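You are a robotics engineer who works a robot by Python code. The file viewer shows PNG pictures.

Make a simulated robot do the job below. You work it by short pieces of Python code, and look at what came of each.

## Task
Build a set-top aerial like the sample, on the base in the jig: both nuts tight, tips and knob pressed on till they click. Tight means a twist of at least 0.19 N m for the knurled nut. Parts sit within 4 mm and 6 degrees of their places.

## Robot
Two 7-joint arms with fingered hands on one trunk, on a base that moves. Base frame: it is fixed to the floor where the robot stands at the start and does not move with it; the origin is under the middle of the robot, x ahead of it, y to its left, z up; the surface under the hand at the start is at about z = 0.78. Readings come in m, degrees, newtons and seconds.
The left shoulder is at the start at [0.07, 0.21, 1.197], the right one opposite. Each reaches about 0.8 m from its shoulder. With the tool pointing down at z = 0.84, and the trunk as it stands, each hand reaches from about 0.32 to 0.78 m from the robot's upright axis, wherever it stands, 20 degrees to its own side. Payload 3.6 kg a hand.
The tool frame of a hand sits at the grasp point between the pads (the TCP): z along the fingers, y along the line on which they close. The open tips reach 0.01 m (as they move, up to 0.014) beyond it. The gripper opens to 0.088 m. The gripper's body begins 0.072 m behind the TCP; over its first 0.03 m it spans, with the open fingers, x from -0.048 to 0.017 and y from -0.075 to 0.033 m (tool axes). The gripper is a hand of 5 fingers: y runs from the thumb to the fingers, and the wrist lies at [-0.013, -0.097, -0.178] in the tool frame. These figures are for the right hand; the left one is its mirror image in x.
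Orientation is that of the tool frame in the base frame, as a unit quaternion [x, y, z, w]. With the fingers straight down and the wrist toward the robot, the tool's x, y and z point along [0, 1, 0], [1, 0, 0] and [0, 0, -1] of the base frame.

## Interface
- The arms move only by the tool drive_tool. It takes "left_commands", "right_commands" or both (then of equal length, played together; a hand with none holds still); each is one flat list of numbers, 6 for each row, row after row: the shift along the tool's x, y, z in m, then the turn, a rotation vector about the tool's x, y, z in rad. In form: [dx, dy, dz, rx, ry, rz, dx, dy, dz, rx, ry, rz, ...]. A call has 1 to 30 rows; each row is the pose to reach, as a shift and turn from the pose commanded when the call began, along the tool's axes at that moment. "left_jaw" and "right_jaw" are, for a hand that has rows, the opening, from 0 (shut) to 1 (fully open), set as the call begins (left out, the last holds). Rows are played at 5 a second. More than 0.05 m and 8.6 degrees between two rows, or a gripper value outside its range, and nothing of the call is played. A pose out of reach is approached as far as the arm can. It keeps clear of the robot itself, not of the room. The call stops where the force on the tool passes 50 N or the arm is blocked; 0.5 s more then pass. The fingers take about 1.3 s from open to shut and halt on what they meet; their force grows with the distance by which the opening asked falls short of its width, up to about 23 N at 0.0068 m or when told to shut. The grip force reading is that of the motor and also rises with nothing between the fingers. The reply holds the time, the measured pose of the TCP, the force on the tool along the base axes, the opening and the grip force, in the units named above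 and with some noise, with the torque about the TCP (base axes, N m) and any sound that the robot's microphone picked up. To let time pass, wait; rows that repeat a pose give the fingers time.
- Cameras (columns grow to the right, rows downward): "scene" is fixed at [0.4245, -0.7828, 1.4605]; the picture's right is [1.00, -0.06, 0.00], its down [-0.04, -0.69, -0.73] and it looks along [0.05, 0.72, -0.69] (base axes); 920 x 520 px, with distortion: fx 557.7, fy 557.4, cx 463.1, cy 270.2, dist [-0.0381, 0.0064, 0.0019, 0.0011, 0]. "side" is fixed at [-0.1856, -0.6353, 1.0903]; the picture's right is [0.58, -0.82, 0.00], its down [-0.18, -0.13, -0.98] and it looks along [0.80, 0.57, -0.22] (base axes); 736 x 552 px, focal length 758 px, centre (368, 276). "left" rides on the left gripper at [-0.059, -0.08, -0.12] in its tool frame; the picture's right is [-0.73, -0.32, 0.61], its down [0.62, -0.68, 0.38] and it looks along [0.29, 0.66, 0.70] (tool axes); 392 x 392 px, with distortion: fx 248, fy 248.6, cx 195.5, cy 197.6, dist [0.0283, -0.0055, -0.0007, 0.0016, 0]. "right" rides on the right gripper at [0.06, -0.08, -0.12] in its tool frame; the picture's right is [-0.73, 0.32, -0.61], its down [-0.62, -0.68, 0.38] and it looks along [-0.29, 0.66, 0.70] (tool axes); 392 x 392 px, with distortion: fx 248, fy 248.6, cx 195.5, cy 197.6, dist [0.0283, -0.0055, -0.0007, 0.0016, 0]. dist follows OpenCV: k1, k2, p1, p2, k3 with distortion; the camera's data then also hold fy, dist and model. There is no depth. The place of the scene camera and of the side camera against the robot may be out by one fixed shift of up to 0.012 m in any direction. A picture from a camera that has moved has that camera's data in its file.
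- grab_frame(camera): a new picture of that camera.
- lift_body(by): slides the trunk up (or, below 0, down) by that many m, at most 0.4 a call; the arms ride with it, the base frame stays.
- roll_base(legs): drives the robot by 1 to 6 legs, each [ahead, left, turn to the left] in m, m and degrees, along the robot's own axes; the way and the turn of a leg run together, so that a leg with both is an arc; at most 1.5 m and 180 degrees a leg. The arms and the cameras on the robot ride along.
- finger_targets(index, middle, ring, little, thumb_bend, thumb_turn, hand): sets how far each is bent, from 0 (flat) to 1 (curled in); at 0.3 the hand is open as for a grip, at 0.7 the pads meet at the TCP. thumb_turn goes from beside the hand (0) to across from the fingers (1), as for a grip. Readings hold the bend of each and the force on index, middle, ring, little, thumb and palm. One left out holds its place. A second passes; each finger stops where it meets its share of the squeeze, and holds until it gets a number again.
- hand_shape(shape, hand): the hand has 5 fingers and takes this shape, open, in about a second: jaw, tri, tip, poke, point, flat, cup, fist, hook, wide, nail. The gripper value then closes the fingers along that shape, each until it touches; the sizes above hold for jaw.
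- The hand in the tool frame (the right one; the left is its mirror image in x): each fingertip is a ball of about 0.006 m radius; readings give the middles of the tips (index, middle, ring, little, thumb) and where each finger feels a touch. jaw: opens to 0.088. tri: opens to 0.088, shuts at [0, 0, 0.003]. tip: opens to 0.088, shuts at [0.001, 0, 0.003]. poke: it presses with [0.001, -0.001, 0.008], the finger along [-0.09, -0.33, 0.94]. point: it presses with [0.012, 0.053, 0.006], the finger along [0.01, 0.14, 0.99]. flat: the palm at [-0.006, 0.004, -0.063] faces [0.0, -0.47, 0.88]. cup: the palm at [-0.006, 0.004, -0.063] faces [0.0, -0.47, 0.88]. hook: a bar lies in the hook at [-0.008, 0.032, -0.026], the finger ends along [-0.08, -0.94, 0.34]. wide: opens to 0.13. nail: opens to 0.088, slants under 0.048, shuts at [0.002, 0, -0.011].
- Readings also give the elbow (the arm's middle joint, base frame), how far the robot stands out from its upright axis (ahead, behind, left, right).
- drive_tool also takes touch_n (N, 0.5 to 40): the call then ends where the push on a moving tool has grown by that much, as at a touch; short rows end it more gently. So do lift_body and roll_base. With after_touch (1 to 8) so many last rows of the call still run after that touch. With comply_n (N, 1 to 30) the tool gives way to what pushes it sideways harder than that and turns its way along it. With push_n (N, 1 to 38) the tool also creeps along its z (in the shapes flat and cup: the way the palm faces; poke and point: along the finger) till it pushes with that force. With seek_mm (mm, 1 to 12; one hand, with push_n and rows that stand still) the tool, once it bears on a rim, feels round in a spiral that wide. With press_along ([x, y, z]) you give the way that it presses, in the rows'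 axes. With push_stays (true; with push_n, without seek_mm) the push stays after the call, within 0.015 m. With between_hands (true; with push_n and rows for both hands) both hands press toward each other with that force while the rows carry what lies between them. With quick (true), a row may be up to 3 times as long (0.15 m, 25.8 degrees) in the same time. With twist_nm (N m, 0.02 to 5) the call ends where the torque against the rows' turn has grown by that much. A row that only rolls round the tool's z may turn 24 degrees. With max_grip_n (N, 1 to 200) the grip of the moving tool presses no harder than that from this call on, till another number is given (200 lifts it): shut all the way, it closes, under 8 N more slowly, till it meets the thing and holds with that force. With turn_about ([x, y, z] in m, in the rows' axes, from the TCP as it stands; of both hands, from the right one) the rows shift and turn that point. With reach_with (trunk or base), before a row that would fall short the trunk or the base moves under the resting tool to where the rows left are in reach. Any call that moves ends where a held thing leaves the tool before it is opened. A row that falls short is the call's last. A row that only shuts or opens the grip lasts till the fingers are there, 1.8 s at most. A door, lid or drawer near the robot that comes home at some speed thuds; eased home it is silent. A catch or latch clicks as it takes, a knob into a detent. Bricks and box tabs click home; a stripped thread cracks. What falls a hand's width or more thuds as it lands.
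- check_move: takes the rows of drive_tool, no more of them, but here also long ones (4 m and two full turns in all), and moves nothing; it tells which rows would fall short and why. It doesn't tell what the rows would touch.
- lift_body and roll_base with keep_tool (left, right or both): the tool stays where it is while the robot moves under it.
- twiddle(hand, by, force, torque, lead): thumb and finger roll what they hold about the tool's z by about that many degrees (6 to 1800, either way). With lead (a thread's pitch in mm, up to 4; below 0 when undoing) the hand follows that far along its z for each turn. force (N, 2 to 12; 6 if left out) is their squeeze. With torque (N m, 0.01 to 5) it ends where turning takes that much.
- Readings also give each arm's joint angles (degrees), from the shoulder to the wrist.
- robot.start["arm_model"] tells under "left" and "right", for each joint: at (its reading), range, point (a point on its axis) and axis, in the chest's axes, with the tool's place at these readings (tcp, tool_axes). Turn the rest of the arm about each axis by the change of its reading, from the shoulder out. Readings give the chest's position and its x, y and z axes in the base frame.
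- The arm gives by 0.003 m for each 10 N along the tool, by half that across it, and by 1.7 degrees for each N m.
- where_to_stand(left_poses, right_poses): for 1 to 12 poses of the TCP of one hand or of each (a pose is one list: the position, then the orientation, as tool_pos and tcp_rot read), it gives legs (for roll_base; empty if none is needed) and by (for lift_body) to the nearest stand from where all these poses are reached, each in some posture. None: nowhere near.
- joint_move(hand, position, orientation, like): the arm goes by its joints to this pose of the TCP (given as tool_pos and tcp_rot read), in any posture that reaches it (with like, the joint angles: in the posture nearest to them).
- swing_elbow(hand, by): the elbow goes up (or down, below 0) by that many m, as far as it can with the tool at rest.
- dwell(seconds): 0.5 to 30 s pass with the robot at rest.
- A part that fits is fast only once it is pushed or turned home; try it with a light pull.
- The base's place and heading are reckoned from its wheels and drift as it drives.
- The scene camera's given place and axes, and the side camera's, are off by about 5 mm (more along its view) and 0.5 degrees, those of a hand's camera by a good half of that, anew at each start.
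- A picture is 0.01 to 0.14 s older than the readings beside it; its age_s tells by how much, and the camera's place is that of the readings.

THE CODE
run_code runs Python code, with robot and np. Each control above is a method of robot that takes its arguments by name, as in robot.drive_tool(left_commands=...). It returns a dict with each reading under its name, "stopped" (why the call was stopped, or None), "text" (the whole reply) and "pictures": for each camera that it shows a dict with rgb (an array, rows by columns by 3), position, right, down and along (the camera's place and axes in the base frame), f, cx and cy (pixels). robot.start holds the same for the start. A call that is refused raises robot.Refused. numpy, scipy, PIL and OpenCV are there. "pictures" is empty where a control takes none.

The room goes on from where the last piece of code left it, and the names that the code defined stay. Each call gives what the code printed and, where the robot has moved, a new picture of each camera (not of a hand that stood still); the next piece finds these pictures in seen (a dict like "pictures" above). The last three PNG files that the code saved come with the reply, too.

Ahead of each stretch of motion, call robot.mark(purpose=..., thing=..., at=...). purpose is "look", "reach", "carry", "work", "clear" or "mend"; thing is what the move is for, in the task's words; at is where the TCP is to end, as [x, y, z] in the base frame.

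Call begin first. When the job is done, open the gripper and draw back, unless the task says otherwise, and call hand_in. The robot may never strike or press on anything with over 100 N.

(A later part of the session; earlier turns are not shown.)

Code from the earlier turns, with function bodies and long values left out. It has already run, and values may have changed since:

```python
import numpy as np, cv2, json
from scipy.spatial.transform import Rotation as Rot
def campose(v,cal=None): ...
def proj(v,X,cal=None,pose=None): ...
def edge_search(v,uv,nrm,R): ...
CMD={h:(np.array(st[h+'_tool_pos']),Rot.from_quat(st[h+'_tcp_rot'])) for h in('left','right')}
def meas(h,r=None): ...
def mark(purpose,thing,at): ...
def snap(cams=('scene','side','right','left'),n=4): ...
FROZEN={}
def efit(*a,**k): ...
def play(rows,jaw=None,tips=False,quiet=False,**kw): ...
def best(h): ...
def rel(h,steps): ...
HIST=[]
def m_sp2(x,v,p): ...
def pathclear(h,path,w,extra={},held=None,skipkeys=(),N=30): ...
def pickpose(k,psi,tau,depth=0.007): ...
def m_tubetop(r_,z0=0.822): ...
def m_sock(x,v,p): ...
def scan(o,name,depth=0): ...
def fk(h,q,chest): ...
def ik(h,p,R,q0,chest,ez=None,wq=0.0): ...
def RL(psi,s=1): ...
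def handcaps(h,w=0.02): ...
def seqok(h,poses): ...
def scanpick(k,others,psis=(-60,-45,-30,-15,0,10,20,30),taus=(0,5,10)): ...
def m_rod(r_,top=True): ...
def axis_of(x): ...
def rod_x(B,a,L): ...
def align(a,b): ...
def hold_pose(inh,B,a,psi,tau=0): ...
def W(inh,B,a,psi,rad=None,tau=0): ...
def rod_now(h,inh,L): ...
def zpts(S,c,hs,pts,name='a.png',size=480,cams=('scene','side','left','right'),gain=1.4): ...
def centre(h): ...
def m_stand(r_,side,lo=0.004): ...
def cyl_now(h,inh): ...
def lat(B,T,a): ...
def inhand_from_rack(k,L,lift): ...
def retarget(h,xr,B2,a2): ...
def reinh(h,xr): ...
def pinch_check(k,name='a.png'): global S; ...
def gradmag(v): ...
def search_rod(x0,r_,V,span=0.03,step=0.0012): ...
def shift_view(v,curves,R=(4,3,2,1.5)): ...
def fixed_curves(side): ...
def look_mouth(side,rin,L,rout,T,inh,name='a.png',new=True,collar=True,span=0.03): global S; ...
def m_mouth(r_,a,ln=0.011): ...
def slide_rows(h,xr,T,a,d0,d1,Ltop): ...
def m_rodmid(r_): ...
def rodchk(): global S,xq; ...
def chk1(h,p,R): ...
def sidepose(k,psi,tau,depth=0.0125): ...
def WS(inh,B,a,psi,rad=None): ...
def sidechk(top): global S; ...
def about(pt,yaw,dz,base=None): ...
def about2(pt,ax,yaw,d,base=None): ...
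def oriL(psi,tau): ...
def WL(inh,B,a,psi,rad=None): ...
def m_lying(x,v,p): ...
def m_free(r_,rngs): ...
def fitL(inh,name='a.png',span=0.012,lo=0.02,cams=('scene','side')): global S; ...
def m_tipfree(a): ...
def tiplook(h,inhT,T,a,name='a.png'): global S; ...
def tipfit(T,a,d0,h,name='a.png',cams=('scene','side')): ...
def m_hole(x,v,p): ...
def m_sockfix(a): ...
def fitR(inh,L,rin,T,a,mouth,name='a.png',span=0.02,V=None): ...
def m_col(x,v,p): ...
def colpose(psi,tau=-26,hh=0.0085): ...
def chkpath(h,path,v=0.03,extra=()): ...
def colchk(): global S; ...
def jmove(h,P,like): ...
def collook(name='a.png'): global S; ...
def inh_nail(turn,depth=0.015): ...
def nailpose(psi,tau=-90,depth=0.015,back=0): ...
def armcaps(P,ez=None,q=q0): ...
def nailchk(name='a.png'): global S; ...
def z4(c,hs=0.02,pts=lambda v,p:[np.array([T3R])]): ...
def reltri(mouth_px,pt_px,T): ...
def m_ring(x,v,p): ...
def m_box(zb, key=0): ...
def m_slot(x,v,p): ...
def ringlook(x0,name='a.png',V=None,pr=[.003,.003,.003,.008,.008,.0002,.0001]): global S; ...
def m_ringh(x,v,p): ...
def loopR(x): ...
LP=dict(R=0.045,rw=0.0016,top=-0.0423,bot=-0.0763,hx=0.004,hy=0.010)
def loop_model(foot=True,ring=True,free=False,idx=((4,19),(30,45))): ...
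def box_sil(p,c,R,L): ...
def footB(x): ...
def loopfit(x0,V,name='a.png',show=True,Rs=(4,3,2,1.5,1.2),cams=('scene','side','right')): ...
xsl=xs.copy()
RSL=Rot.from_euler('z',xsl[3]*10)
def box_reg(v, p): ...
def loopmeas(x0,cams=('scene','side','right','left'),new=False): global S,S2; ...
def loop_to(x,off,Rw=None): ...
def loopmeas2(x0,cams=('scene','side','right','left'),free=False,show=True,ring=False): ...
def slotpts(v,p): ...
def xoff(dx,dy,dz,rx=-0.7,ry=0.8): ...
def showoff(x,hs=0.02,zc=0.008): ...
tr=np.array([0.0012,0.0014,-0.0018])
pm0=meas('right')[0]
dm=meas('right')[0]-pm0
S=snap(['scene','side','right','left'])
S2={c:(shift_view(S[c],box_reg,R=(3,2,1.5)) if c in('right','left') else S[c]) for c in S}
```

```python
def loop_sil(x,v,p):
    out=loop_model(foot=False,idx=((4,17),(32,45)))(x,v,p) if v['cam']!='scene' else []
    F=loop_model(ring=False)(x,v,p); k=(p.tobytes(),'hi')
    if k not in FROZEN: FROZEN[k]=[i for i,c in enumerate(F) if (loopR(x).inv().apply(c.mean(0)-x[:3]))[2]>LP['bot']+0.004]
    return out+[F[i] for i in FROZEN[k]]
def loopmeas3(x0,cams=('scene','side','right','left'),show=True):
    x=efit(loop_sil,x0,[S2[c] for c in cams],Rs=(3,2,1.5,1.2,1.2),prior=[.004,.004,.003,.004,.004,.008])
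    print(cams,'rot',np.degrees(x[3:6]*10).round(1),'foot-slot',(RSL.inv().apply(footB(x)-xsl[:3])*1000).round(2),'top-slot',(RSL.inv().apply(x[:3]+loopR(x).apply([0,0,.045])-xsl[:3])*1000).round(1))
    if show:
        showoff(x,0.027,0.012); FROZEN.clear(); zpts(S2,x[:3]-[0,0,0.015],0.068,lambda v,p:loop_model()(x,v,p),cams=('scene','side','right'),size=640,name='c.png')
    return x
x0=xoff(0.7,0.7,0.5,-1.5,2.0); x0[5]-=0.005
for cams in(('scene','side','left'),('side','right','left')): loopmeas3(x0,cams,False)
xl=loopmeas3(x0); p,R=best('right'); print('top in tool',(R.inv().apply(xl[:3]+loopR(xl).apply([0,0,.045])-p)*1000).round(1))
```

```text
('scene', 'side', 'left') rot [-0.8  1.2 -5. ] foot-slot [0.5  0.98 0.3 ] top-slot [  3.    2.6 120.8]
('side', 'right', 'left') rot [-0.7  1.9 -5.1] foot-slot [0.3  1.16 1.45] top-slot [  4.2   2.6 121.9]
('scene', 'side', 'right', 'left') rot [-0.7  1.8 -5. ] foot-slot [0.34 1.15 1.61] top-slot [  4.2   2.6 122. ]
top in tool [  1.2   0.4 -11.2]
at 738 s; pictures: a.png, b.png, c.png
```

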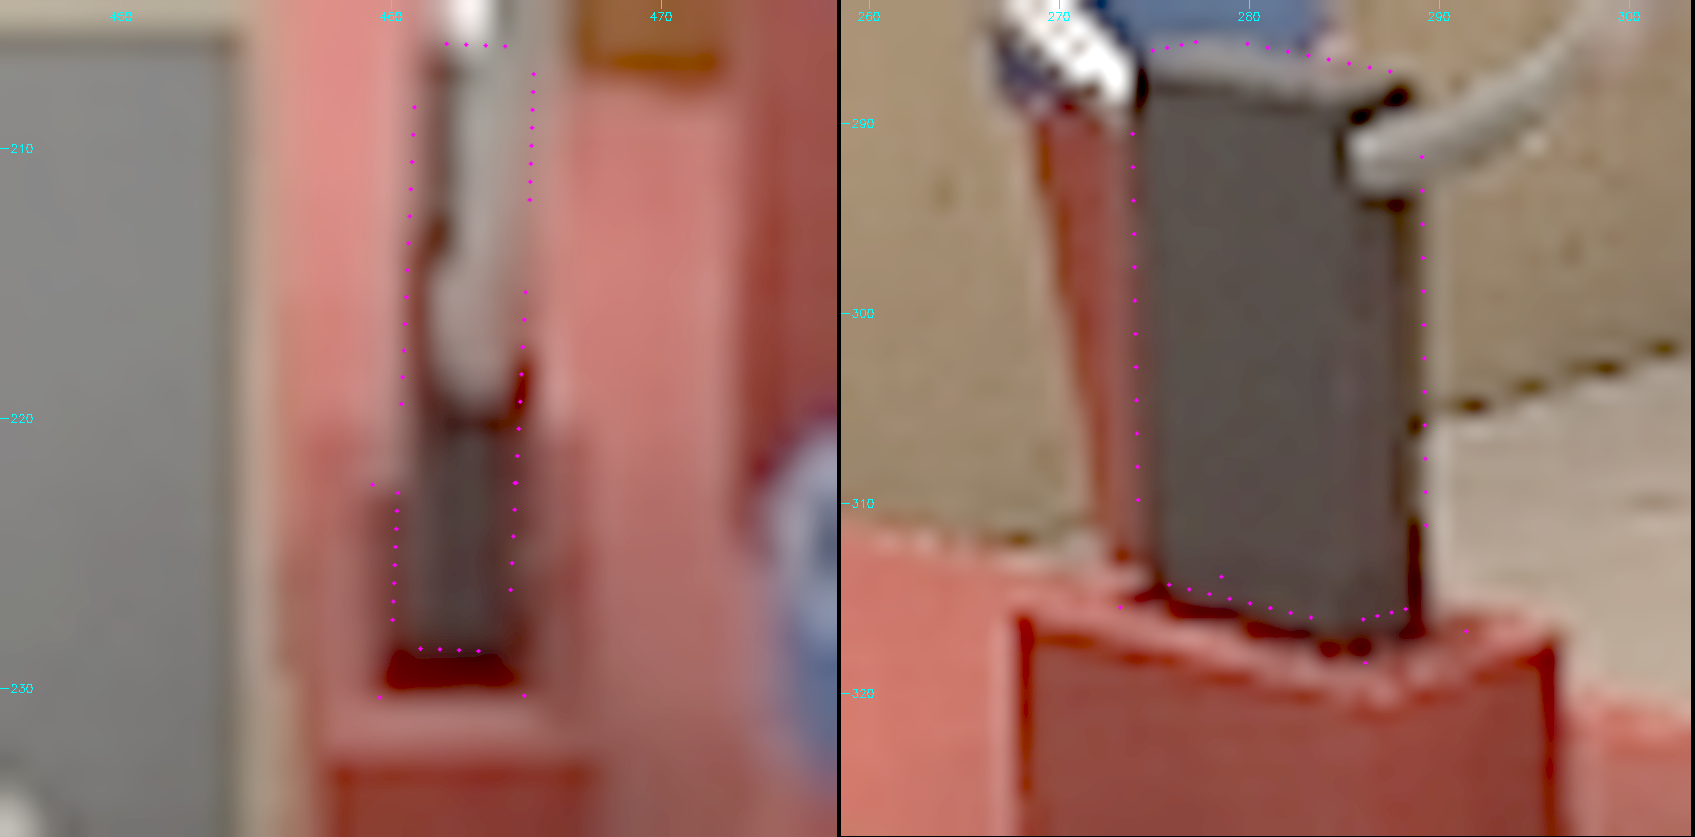

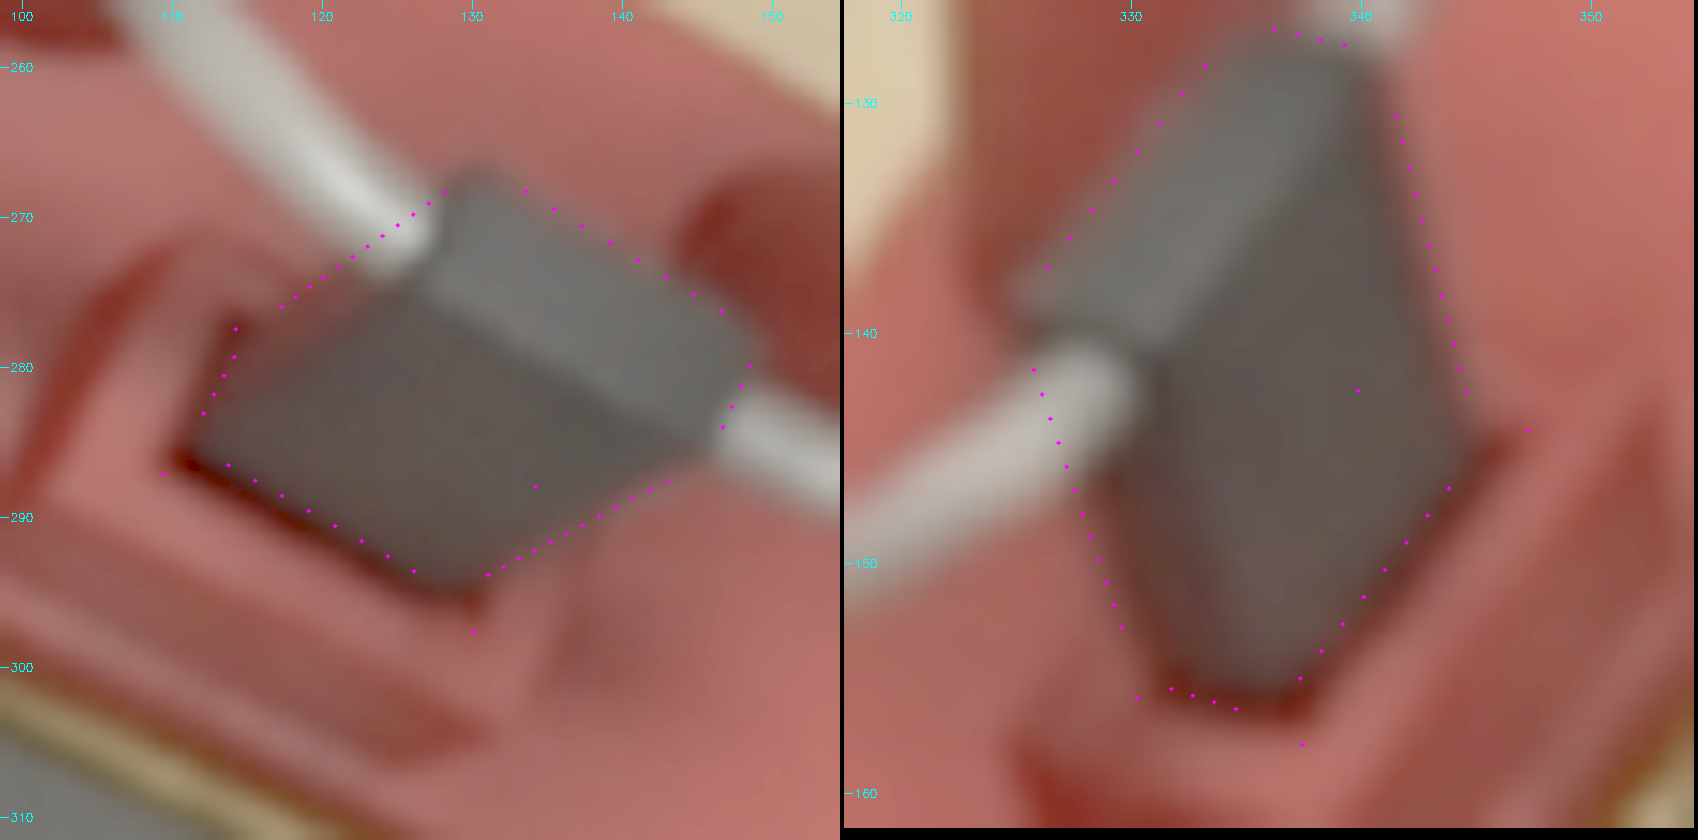

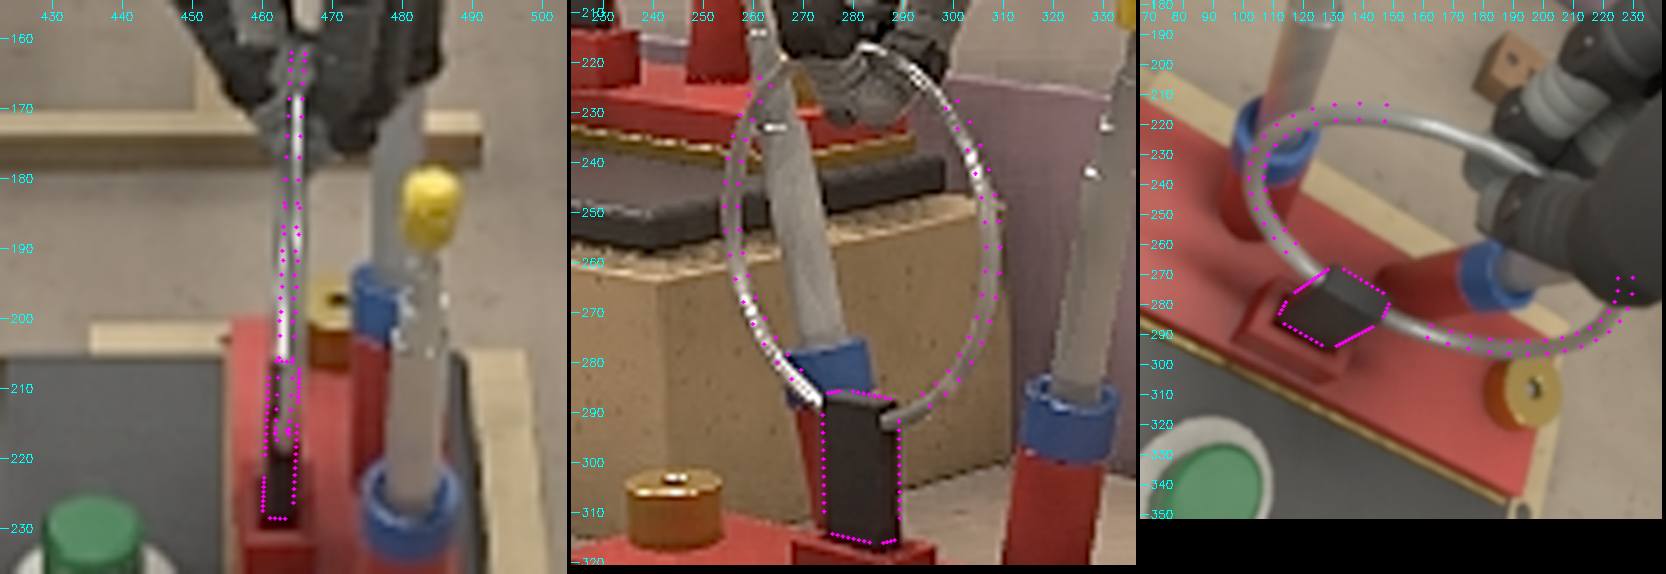

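```python
pm0=meas('right')[0]
tr=np.array([-0.0003,-0.0007,0.0006,0,0,2.7])
mark('mend','loop',CMD['right'][0]+tr[:3])
r=play(rel('right',[tr*0.3,tr*0.7,tr,tr]),tips=True)
dm=meas('right')[0]-pm0; print('moved',(dm*1000).round(2))
def relook(x0):
    global S,S2
    S=snap(['scene','side','right','left']); HIST.append(S)
    S2={c:(shift_view(S[c],box_reg,R=(3,2,1.5)) if c in('right','left') else S[c]) for c in S}
    for cams in(('scene','side','left'),('side','right','left')): loopmeas3(x0,cams,False)
    x=loopmeas3(x0); p,R=best('right'); print('top in tool',(R.inv().apply(x[:3]+loopR(x).apply([0,0,.045])-p)*1000).round(1)); return x
x0=xl.copy(); x0[:3]+=dm-[0,0,0.0005]; x0[5]+=0.0045
xl=relook(x0)
```

```text
t 739.2 stopped: None
   right joints allow a turn about the tool's z of [110.0, -60.0]
  right [ 0.4821 -0.0342  0.9469] err mm [ 0.1 -1.8 -2.4] deg [-0.39  0.02 -0.19] F [0.0, 0.8, 0.4] T [0.0, 0.01, 0.0] open 0.0002 grip 3.2 [0.0, 0.0, 0.1, 0.1, 0.0, 0.0]
    tips [[0.0069, 0.0018, 0.002], [-0.0085, 0.0001, 0.0014], [-0.0215, -0.0047, -0.051], [-0.0316, -0.0057, -0.0565], [0.0004, -0.0029, 0.0008]] joints [109.0, 20.5, -125.3, 119.6, -131.0, 66.8, -61.1]
moved [ 0.  -2.1 -1.7]
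('scene', 'side', 'left') rot [ 1.9  1.2 -0.4] foot-slot [-0.06  1.53 -1.14] top-slot [  2.7  -2.3 119.3]
('side', 'right', 'left') rot [ 1.1  3.  -2.4] foot-slot [-0.99  0.66  1.16] top-slot [  5.4  -1.5 121.5]
('scene', 'side', 'right', 'left') rot [ 1.1  2.9 -2.3] foot-slot [-0.95  0.7   1.27] top-slot [  5.2  -1.5 121.6]
top in tool [ -1.1   2.1 -12.5]
at 739 s; pictures: scene, side, a.png, b.png, c.png
```

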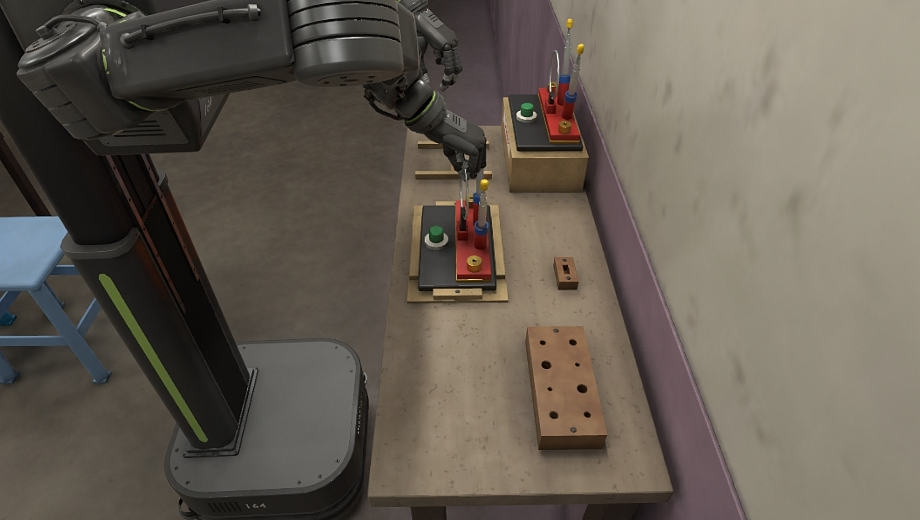

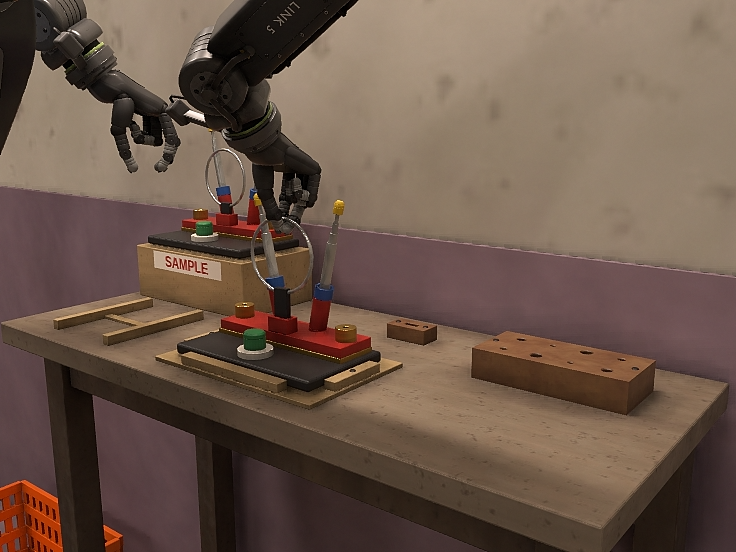

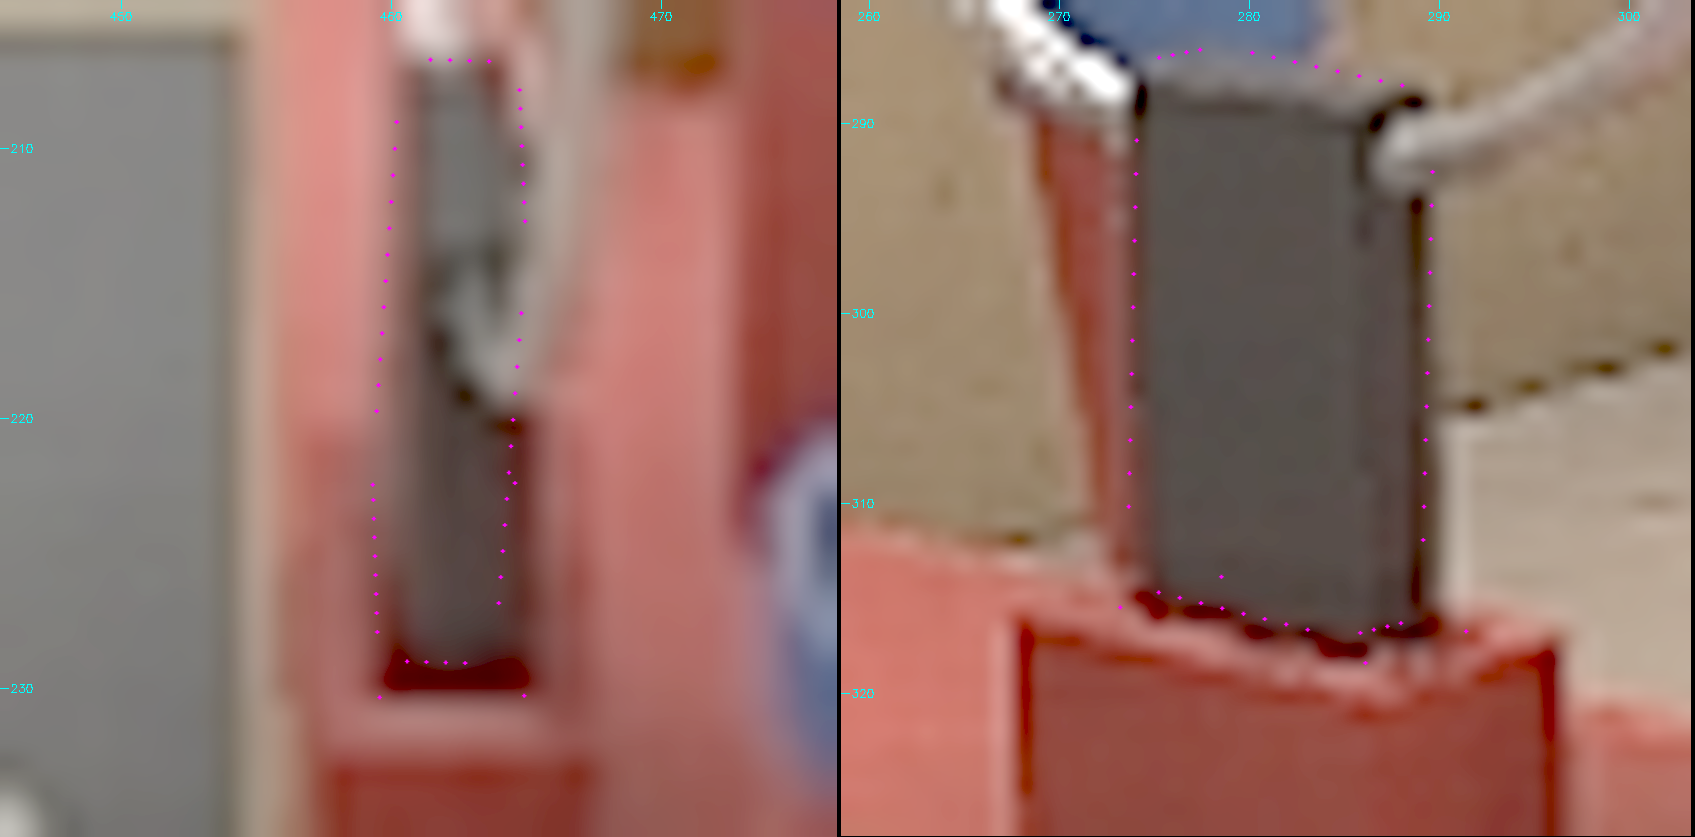

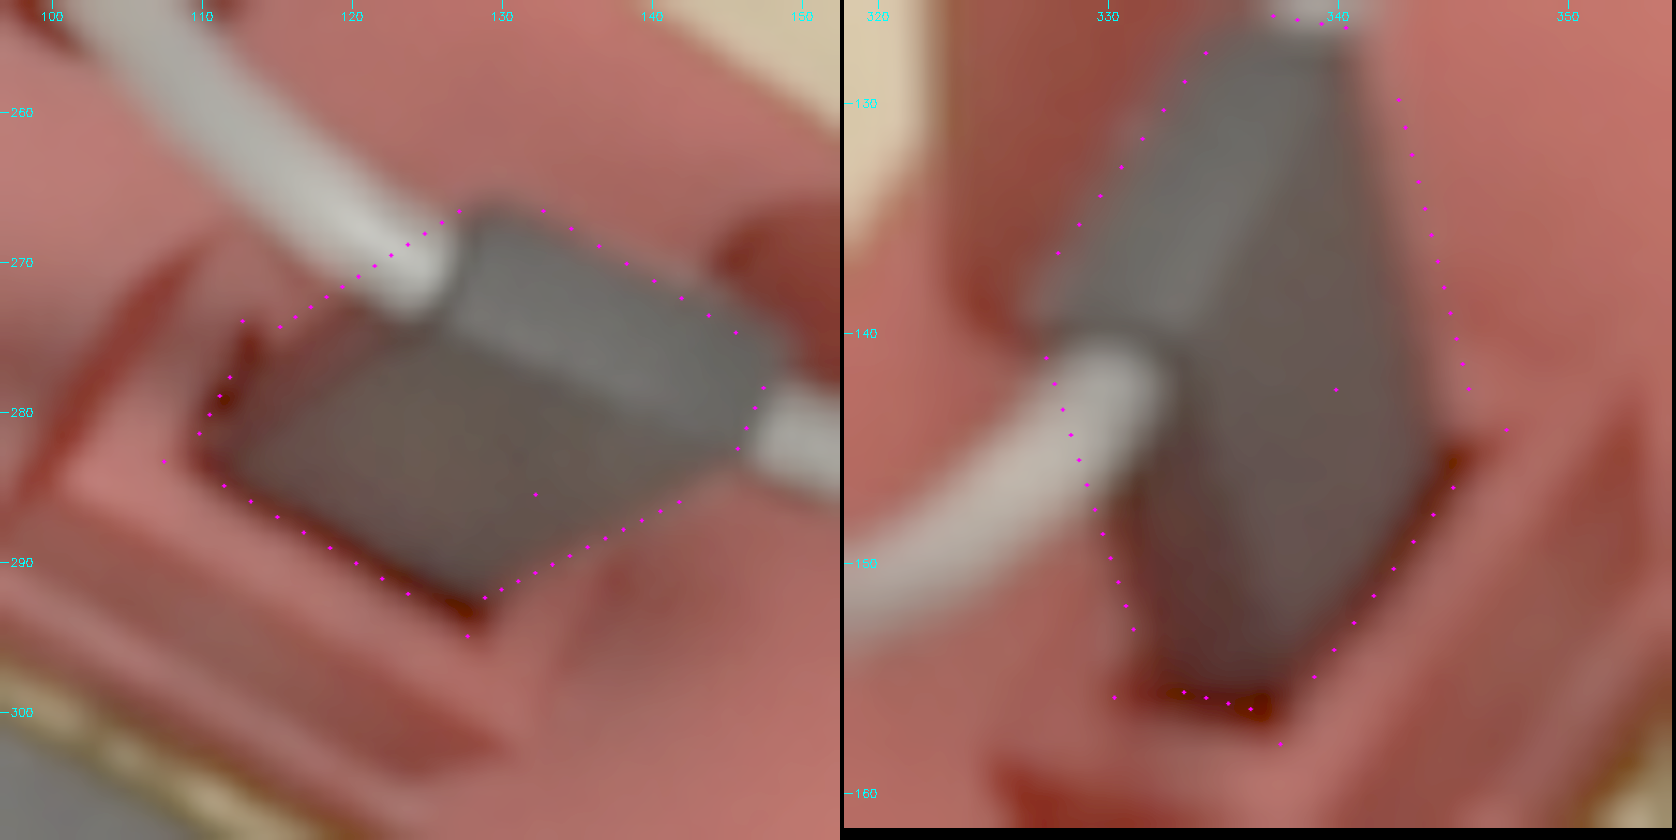

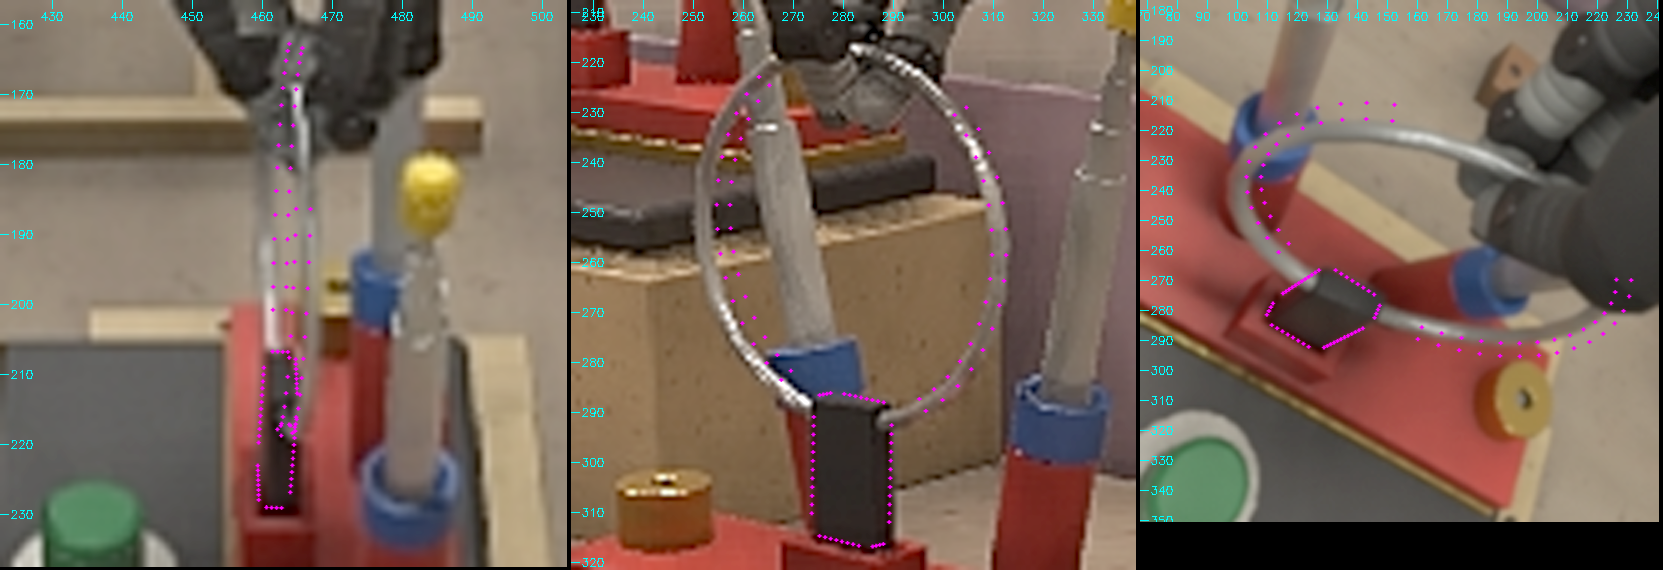

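```python
def escore(x,model,V):
    FROZEN.clear(); sc=[]
    for v in V:
        po=campose(v); cs=model(x,v,po[0]); U=[proj(v,c,pose=po) for c in cs]; T=np.vstack([np.gradient(u,axis=0) for u in U]); U=np.vstack(U)
        N=np.stack([-T[:,1],T[:,0]],1); N/=np.linalg.norm(N,axis=1)[:,None]+1e-12
        o,g=edge_search(v,U,N,1.5); sc.append(np.mean(np.clip((g-4)/15,0,1)*np.exp(-o**2/0.7)))
    return np.array(sc)
def multifit(dz=0.3,yaws=(-6,-3,0,3,6),c=(0.3,0.5),tilt=(0,1)):
    V=[S2[k] for k in('scene','side','right','left')]; res=[]
    for yw in yaws:
        x0=xoff(c[0],c[1],dz,*tilt); x0[5]=np.radians(yw)/10
        x=efit(loop_sil,x0,V,Rs=(2.5,2,1.5,1.2),prior=[.002,.002,.001,.003,.003,.005]); s=escore(x,loop_sil,V); res.append((s.sum(),x))
        print(yw,s.round(2),'rot',np.degrees(x[3:6]*10).round(1),'foot',(RSL.inv().apply(footB(x)-xsl[:3])*1000).round(2),'top',(RSL.inv().apply(x[:3]+loopR(x).apply([0,0,.045])-xsl[:3])*1000).round(1))
    x=max(res,key=lambda q:q[0])[1]; showoff(x,0.027,0.012); FROZEN.clear(); zpts(S2,x[:3]-[0,0,0.015],0.068,lambda v,p:loop_model()(x,v,p),cams=('scene','side','right'),size=640,name='c.png')
    p,R=best('right'); print('top in tool',(R.inv().apply(x[:3]+loopR(x).apply([0,0,.045])-p)*1000).round(1)); return x
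xl=multifit()
```

```text
-6 [0.68 0.43 0.35 0.33] rot [-1.8  0.8 -3.1] foot [-0.04 -0.35  1.78] top [  1.7   3.5 122.2]
-3 [0.65 0.48 0.3  0.37] rot [ 1.1  2.6 -2.1] foot [-0.79  0.76  1.06] top [  4.7  -1.4 121.4]
0 [0.85 0.64 0.42 0.63] rot [-0.9  0.8  3.4] foot [0.38 0.16 0.57] top [  2.    2.2 121. ]
3 [0.84 0.64 0.42 0.64] rot [-0.9  0.8  3.4] foot [0.39 0.13 0.52] top [  2.    2.2 121. ]
6 [0.84 0.64 0.42 0.63] rot [-0.9  0.8  3.4] foot [0.39 0.15 0.55] top [  2.    2.2 121. ]
top in tool [  2.5  -1.2 -11.9]
at 739 s; pictures: a.png, b.png, c.png
```

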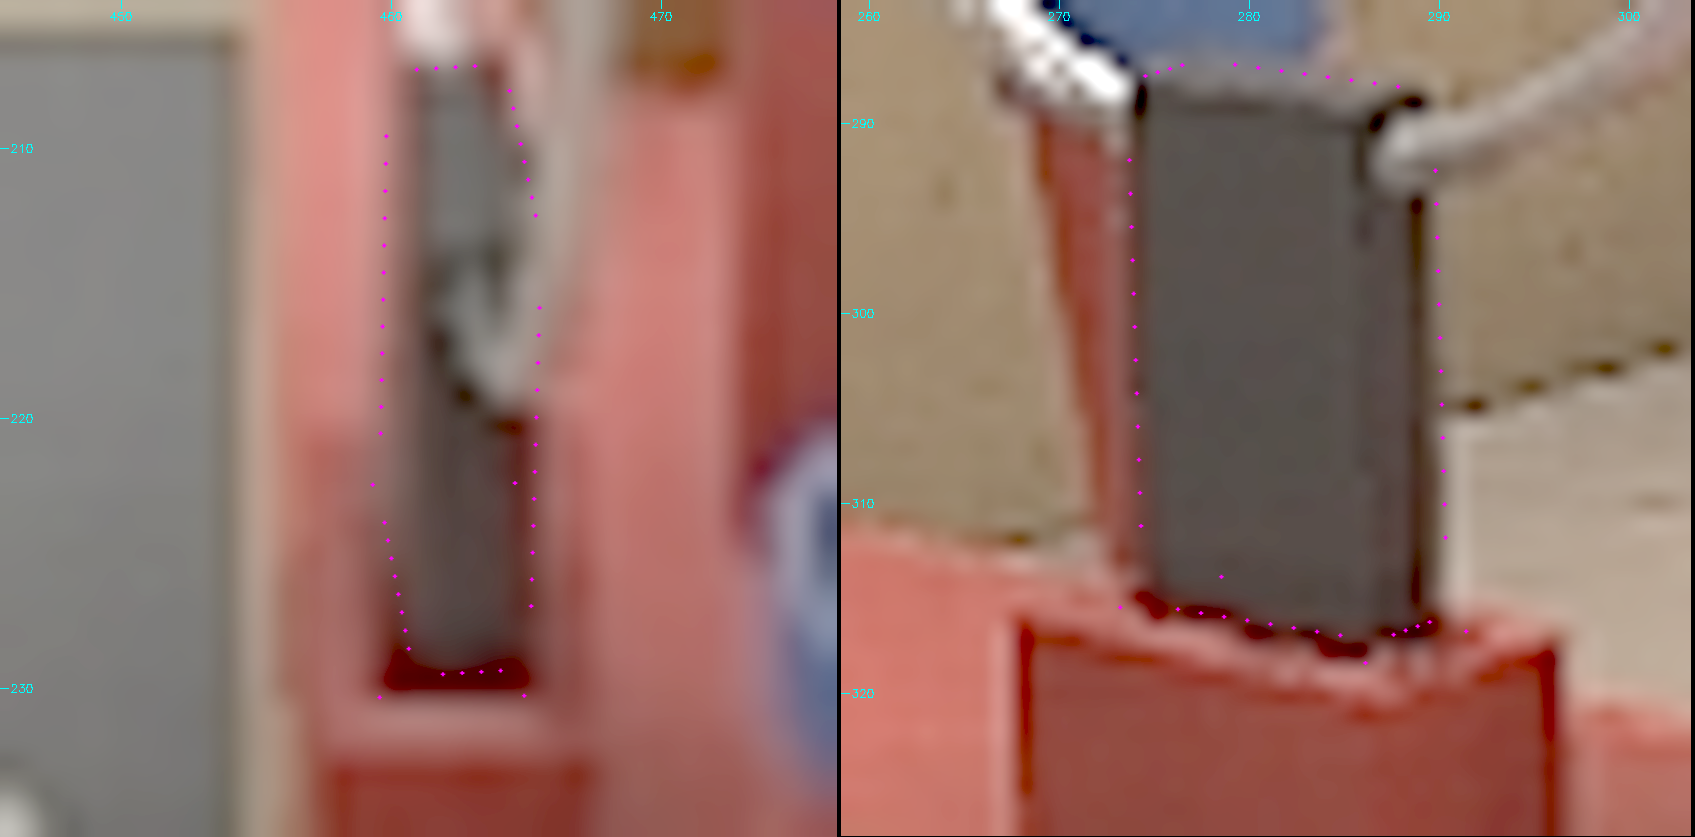

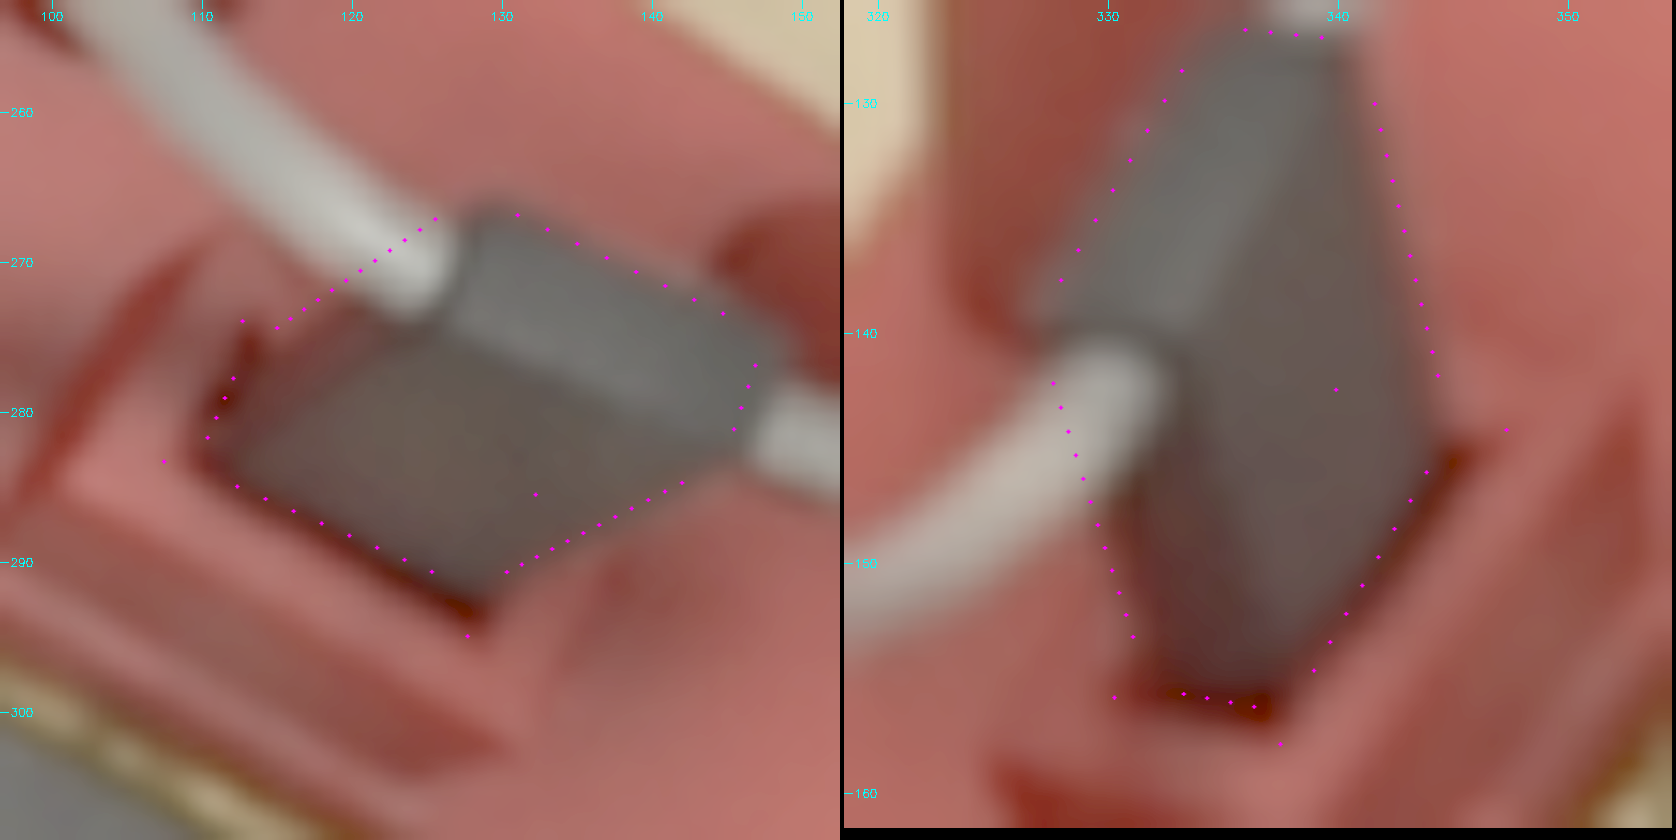

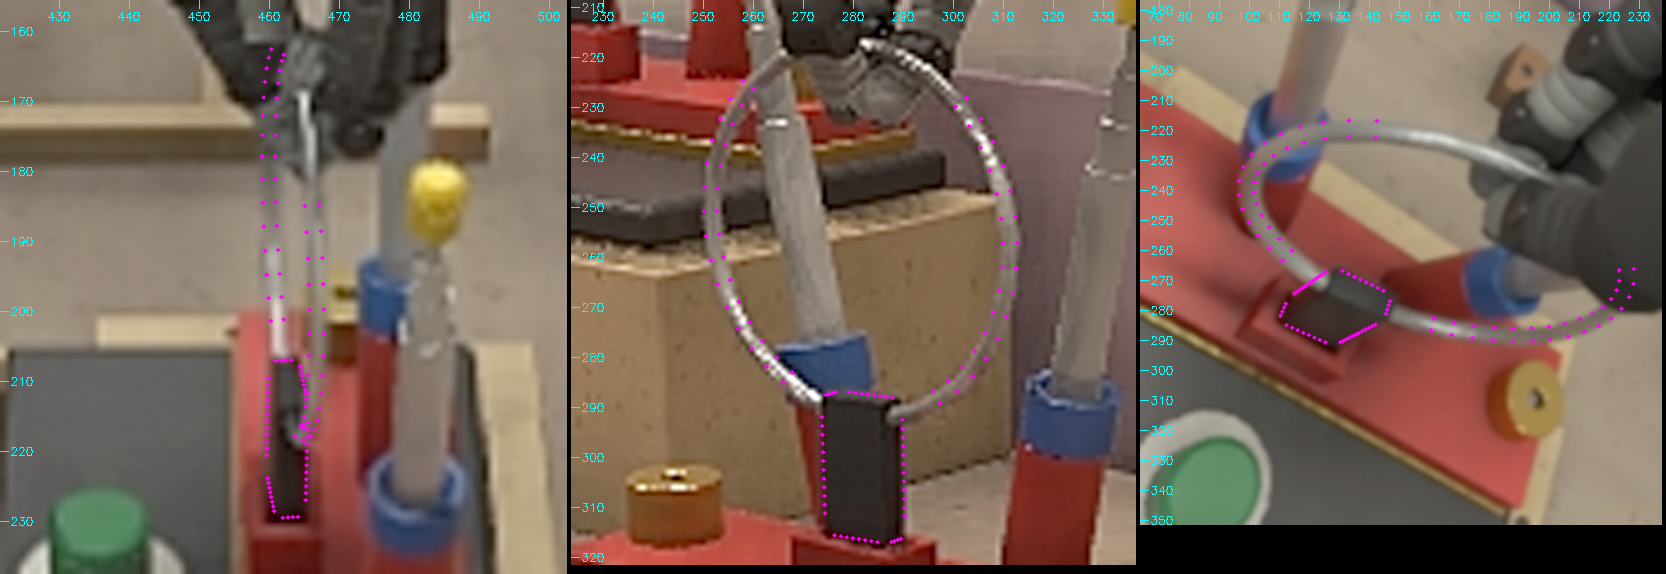

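```python
pm0=meas('right')[0]
tr=np.array([-0.014,-0.0002,-0.0008,0,0,-2.7])
mark('mend','loop',CMD['right'][0]+tr[:3])
r=play(rel('right',[tr*f for f in(0.06,0.18,0.34,0.5,0.66,0.8,0.92,1.0)]),tips=True)
dm=meas('right')[0]-pm0; print('moved',(dm*1000).round(2))
S=snap(['scene','side','right','left']); HIST.append(S)
S2={c:(shift_view(S[c],box_reg,R=(3,2,1.5)) if c in('right','left') else S[c]) for c in S}
xl=multifit(dz=0,c=(0,0.3),tilt=(-0.5,-5.5))
```

```text
t 741.2 stopped: None
   right joints allow a turn about the tool's z of [120.0, -70.0]
  right [ 0.4669 -0.0347  0.9476] err mm [-1.1 -2.1 -0.9] deg [-0.18  0.09  0.09] F [0.6, 0.1, -0.5] T [0.03, -0.02, -0.01] open 0.0002 grip 2.9 [0.0, 0.1, 0.1, 0.1, 0.1, 0.0]
    tips [[0.0069, 0.0018, 0.002], [-0.0085, 0.0001, 0.0014], [-0.0215, -0.0047, -0.051], [-0.0316, -0.0057, -0.0565], [0.0004, -0.0029, 0.0008]] joints [109.5, 19.5, -125.5, 122.1, -130.6, 69.6, -56.3]
moved [-15.2  -0.5   0.7]
-6 [0.78 0.46 0.38 0.41] rot [ 1.1 -5.3 -3.9] foot [0.3  1.14 1.48] top [-10.8  -1.3 121.4]
-3 [0.76 0.58 0.45 0.58] rot [-0.3 -6.3  0.9] foot [0.62 0.64 1.72] top [-12.5   0.7 121.5]
0 [0.82 0.58 0.47 0.63] rot [-0.5 -5.6  1.4] foot [0.32 0.5  1.65] top [-11.5   0.9 121.6]
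3 [0.83 0.58 0.47 0.62] rot [-0.4 -5.8  1.6] foot [0.4  0.53 1.69] top [-11.8   0.7 121.6]
6 [0.85 0.59 0.34 0.38] rot [ 1.3 -5.7  5.6] foot [0.51 1.25 1.62] top [-11.1  -2.6 121.5]
top in tool [  1.7  -0.8 -11.9]
at 742 s; pictures: scene, right, side, a.png, b.png, c.png
```

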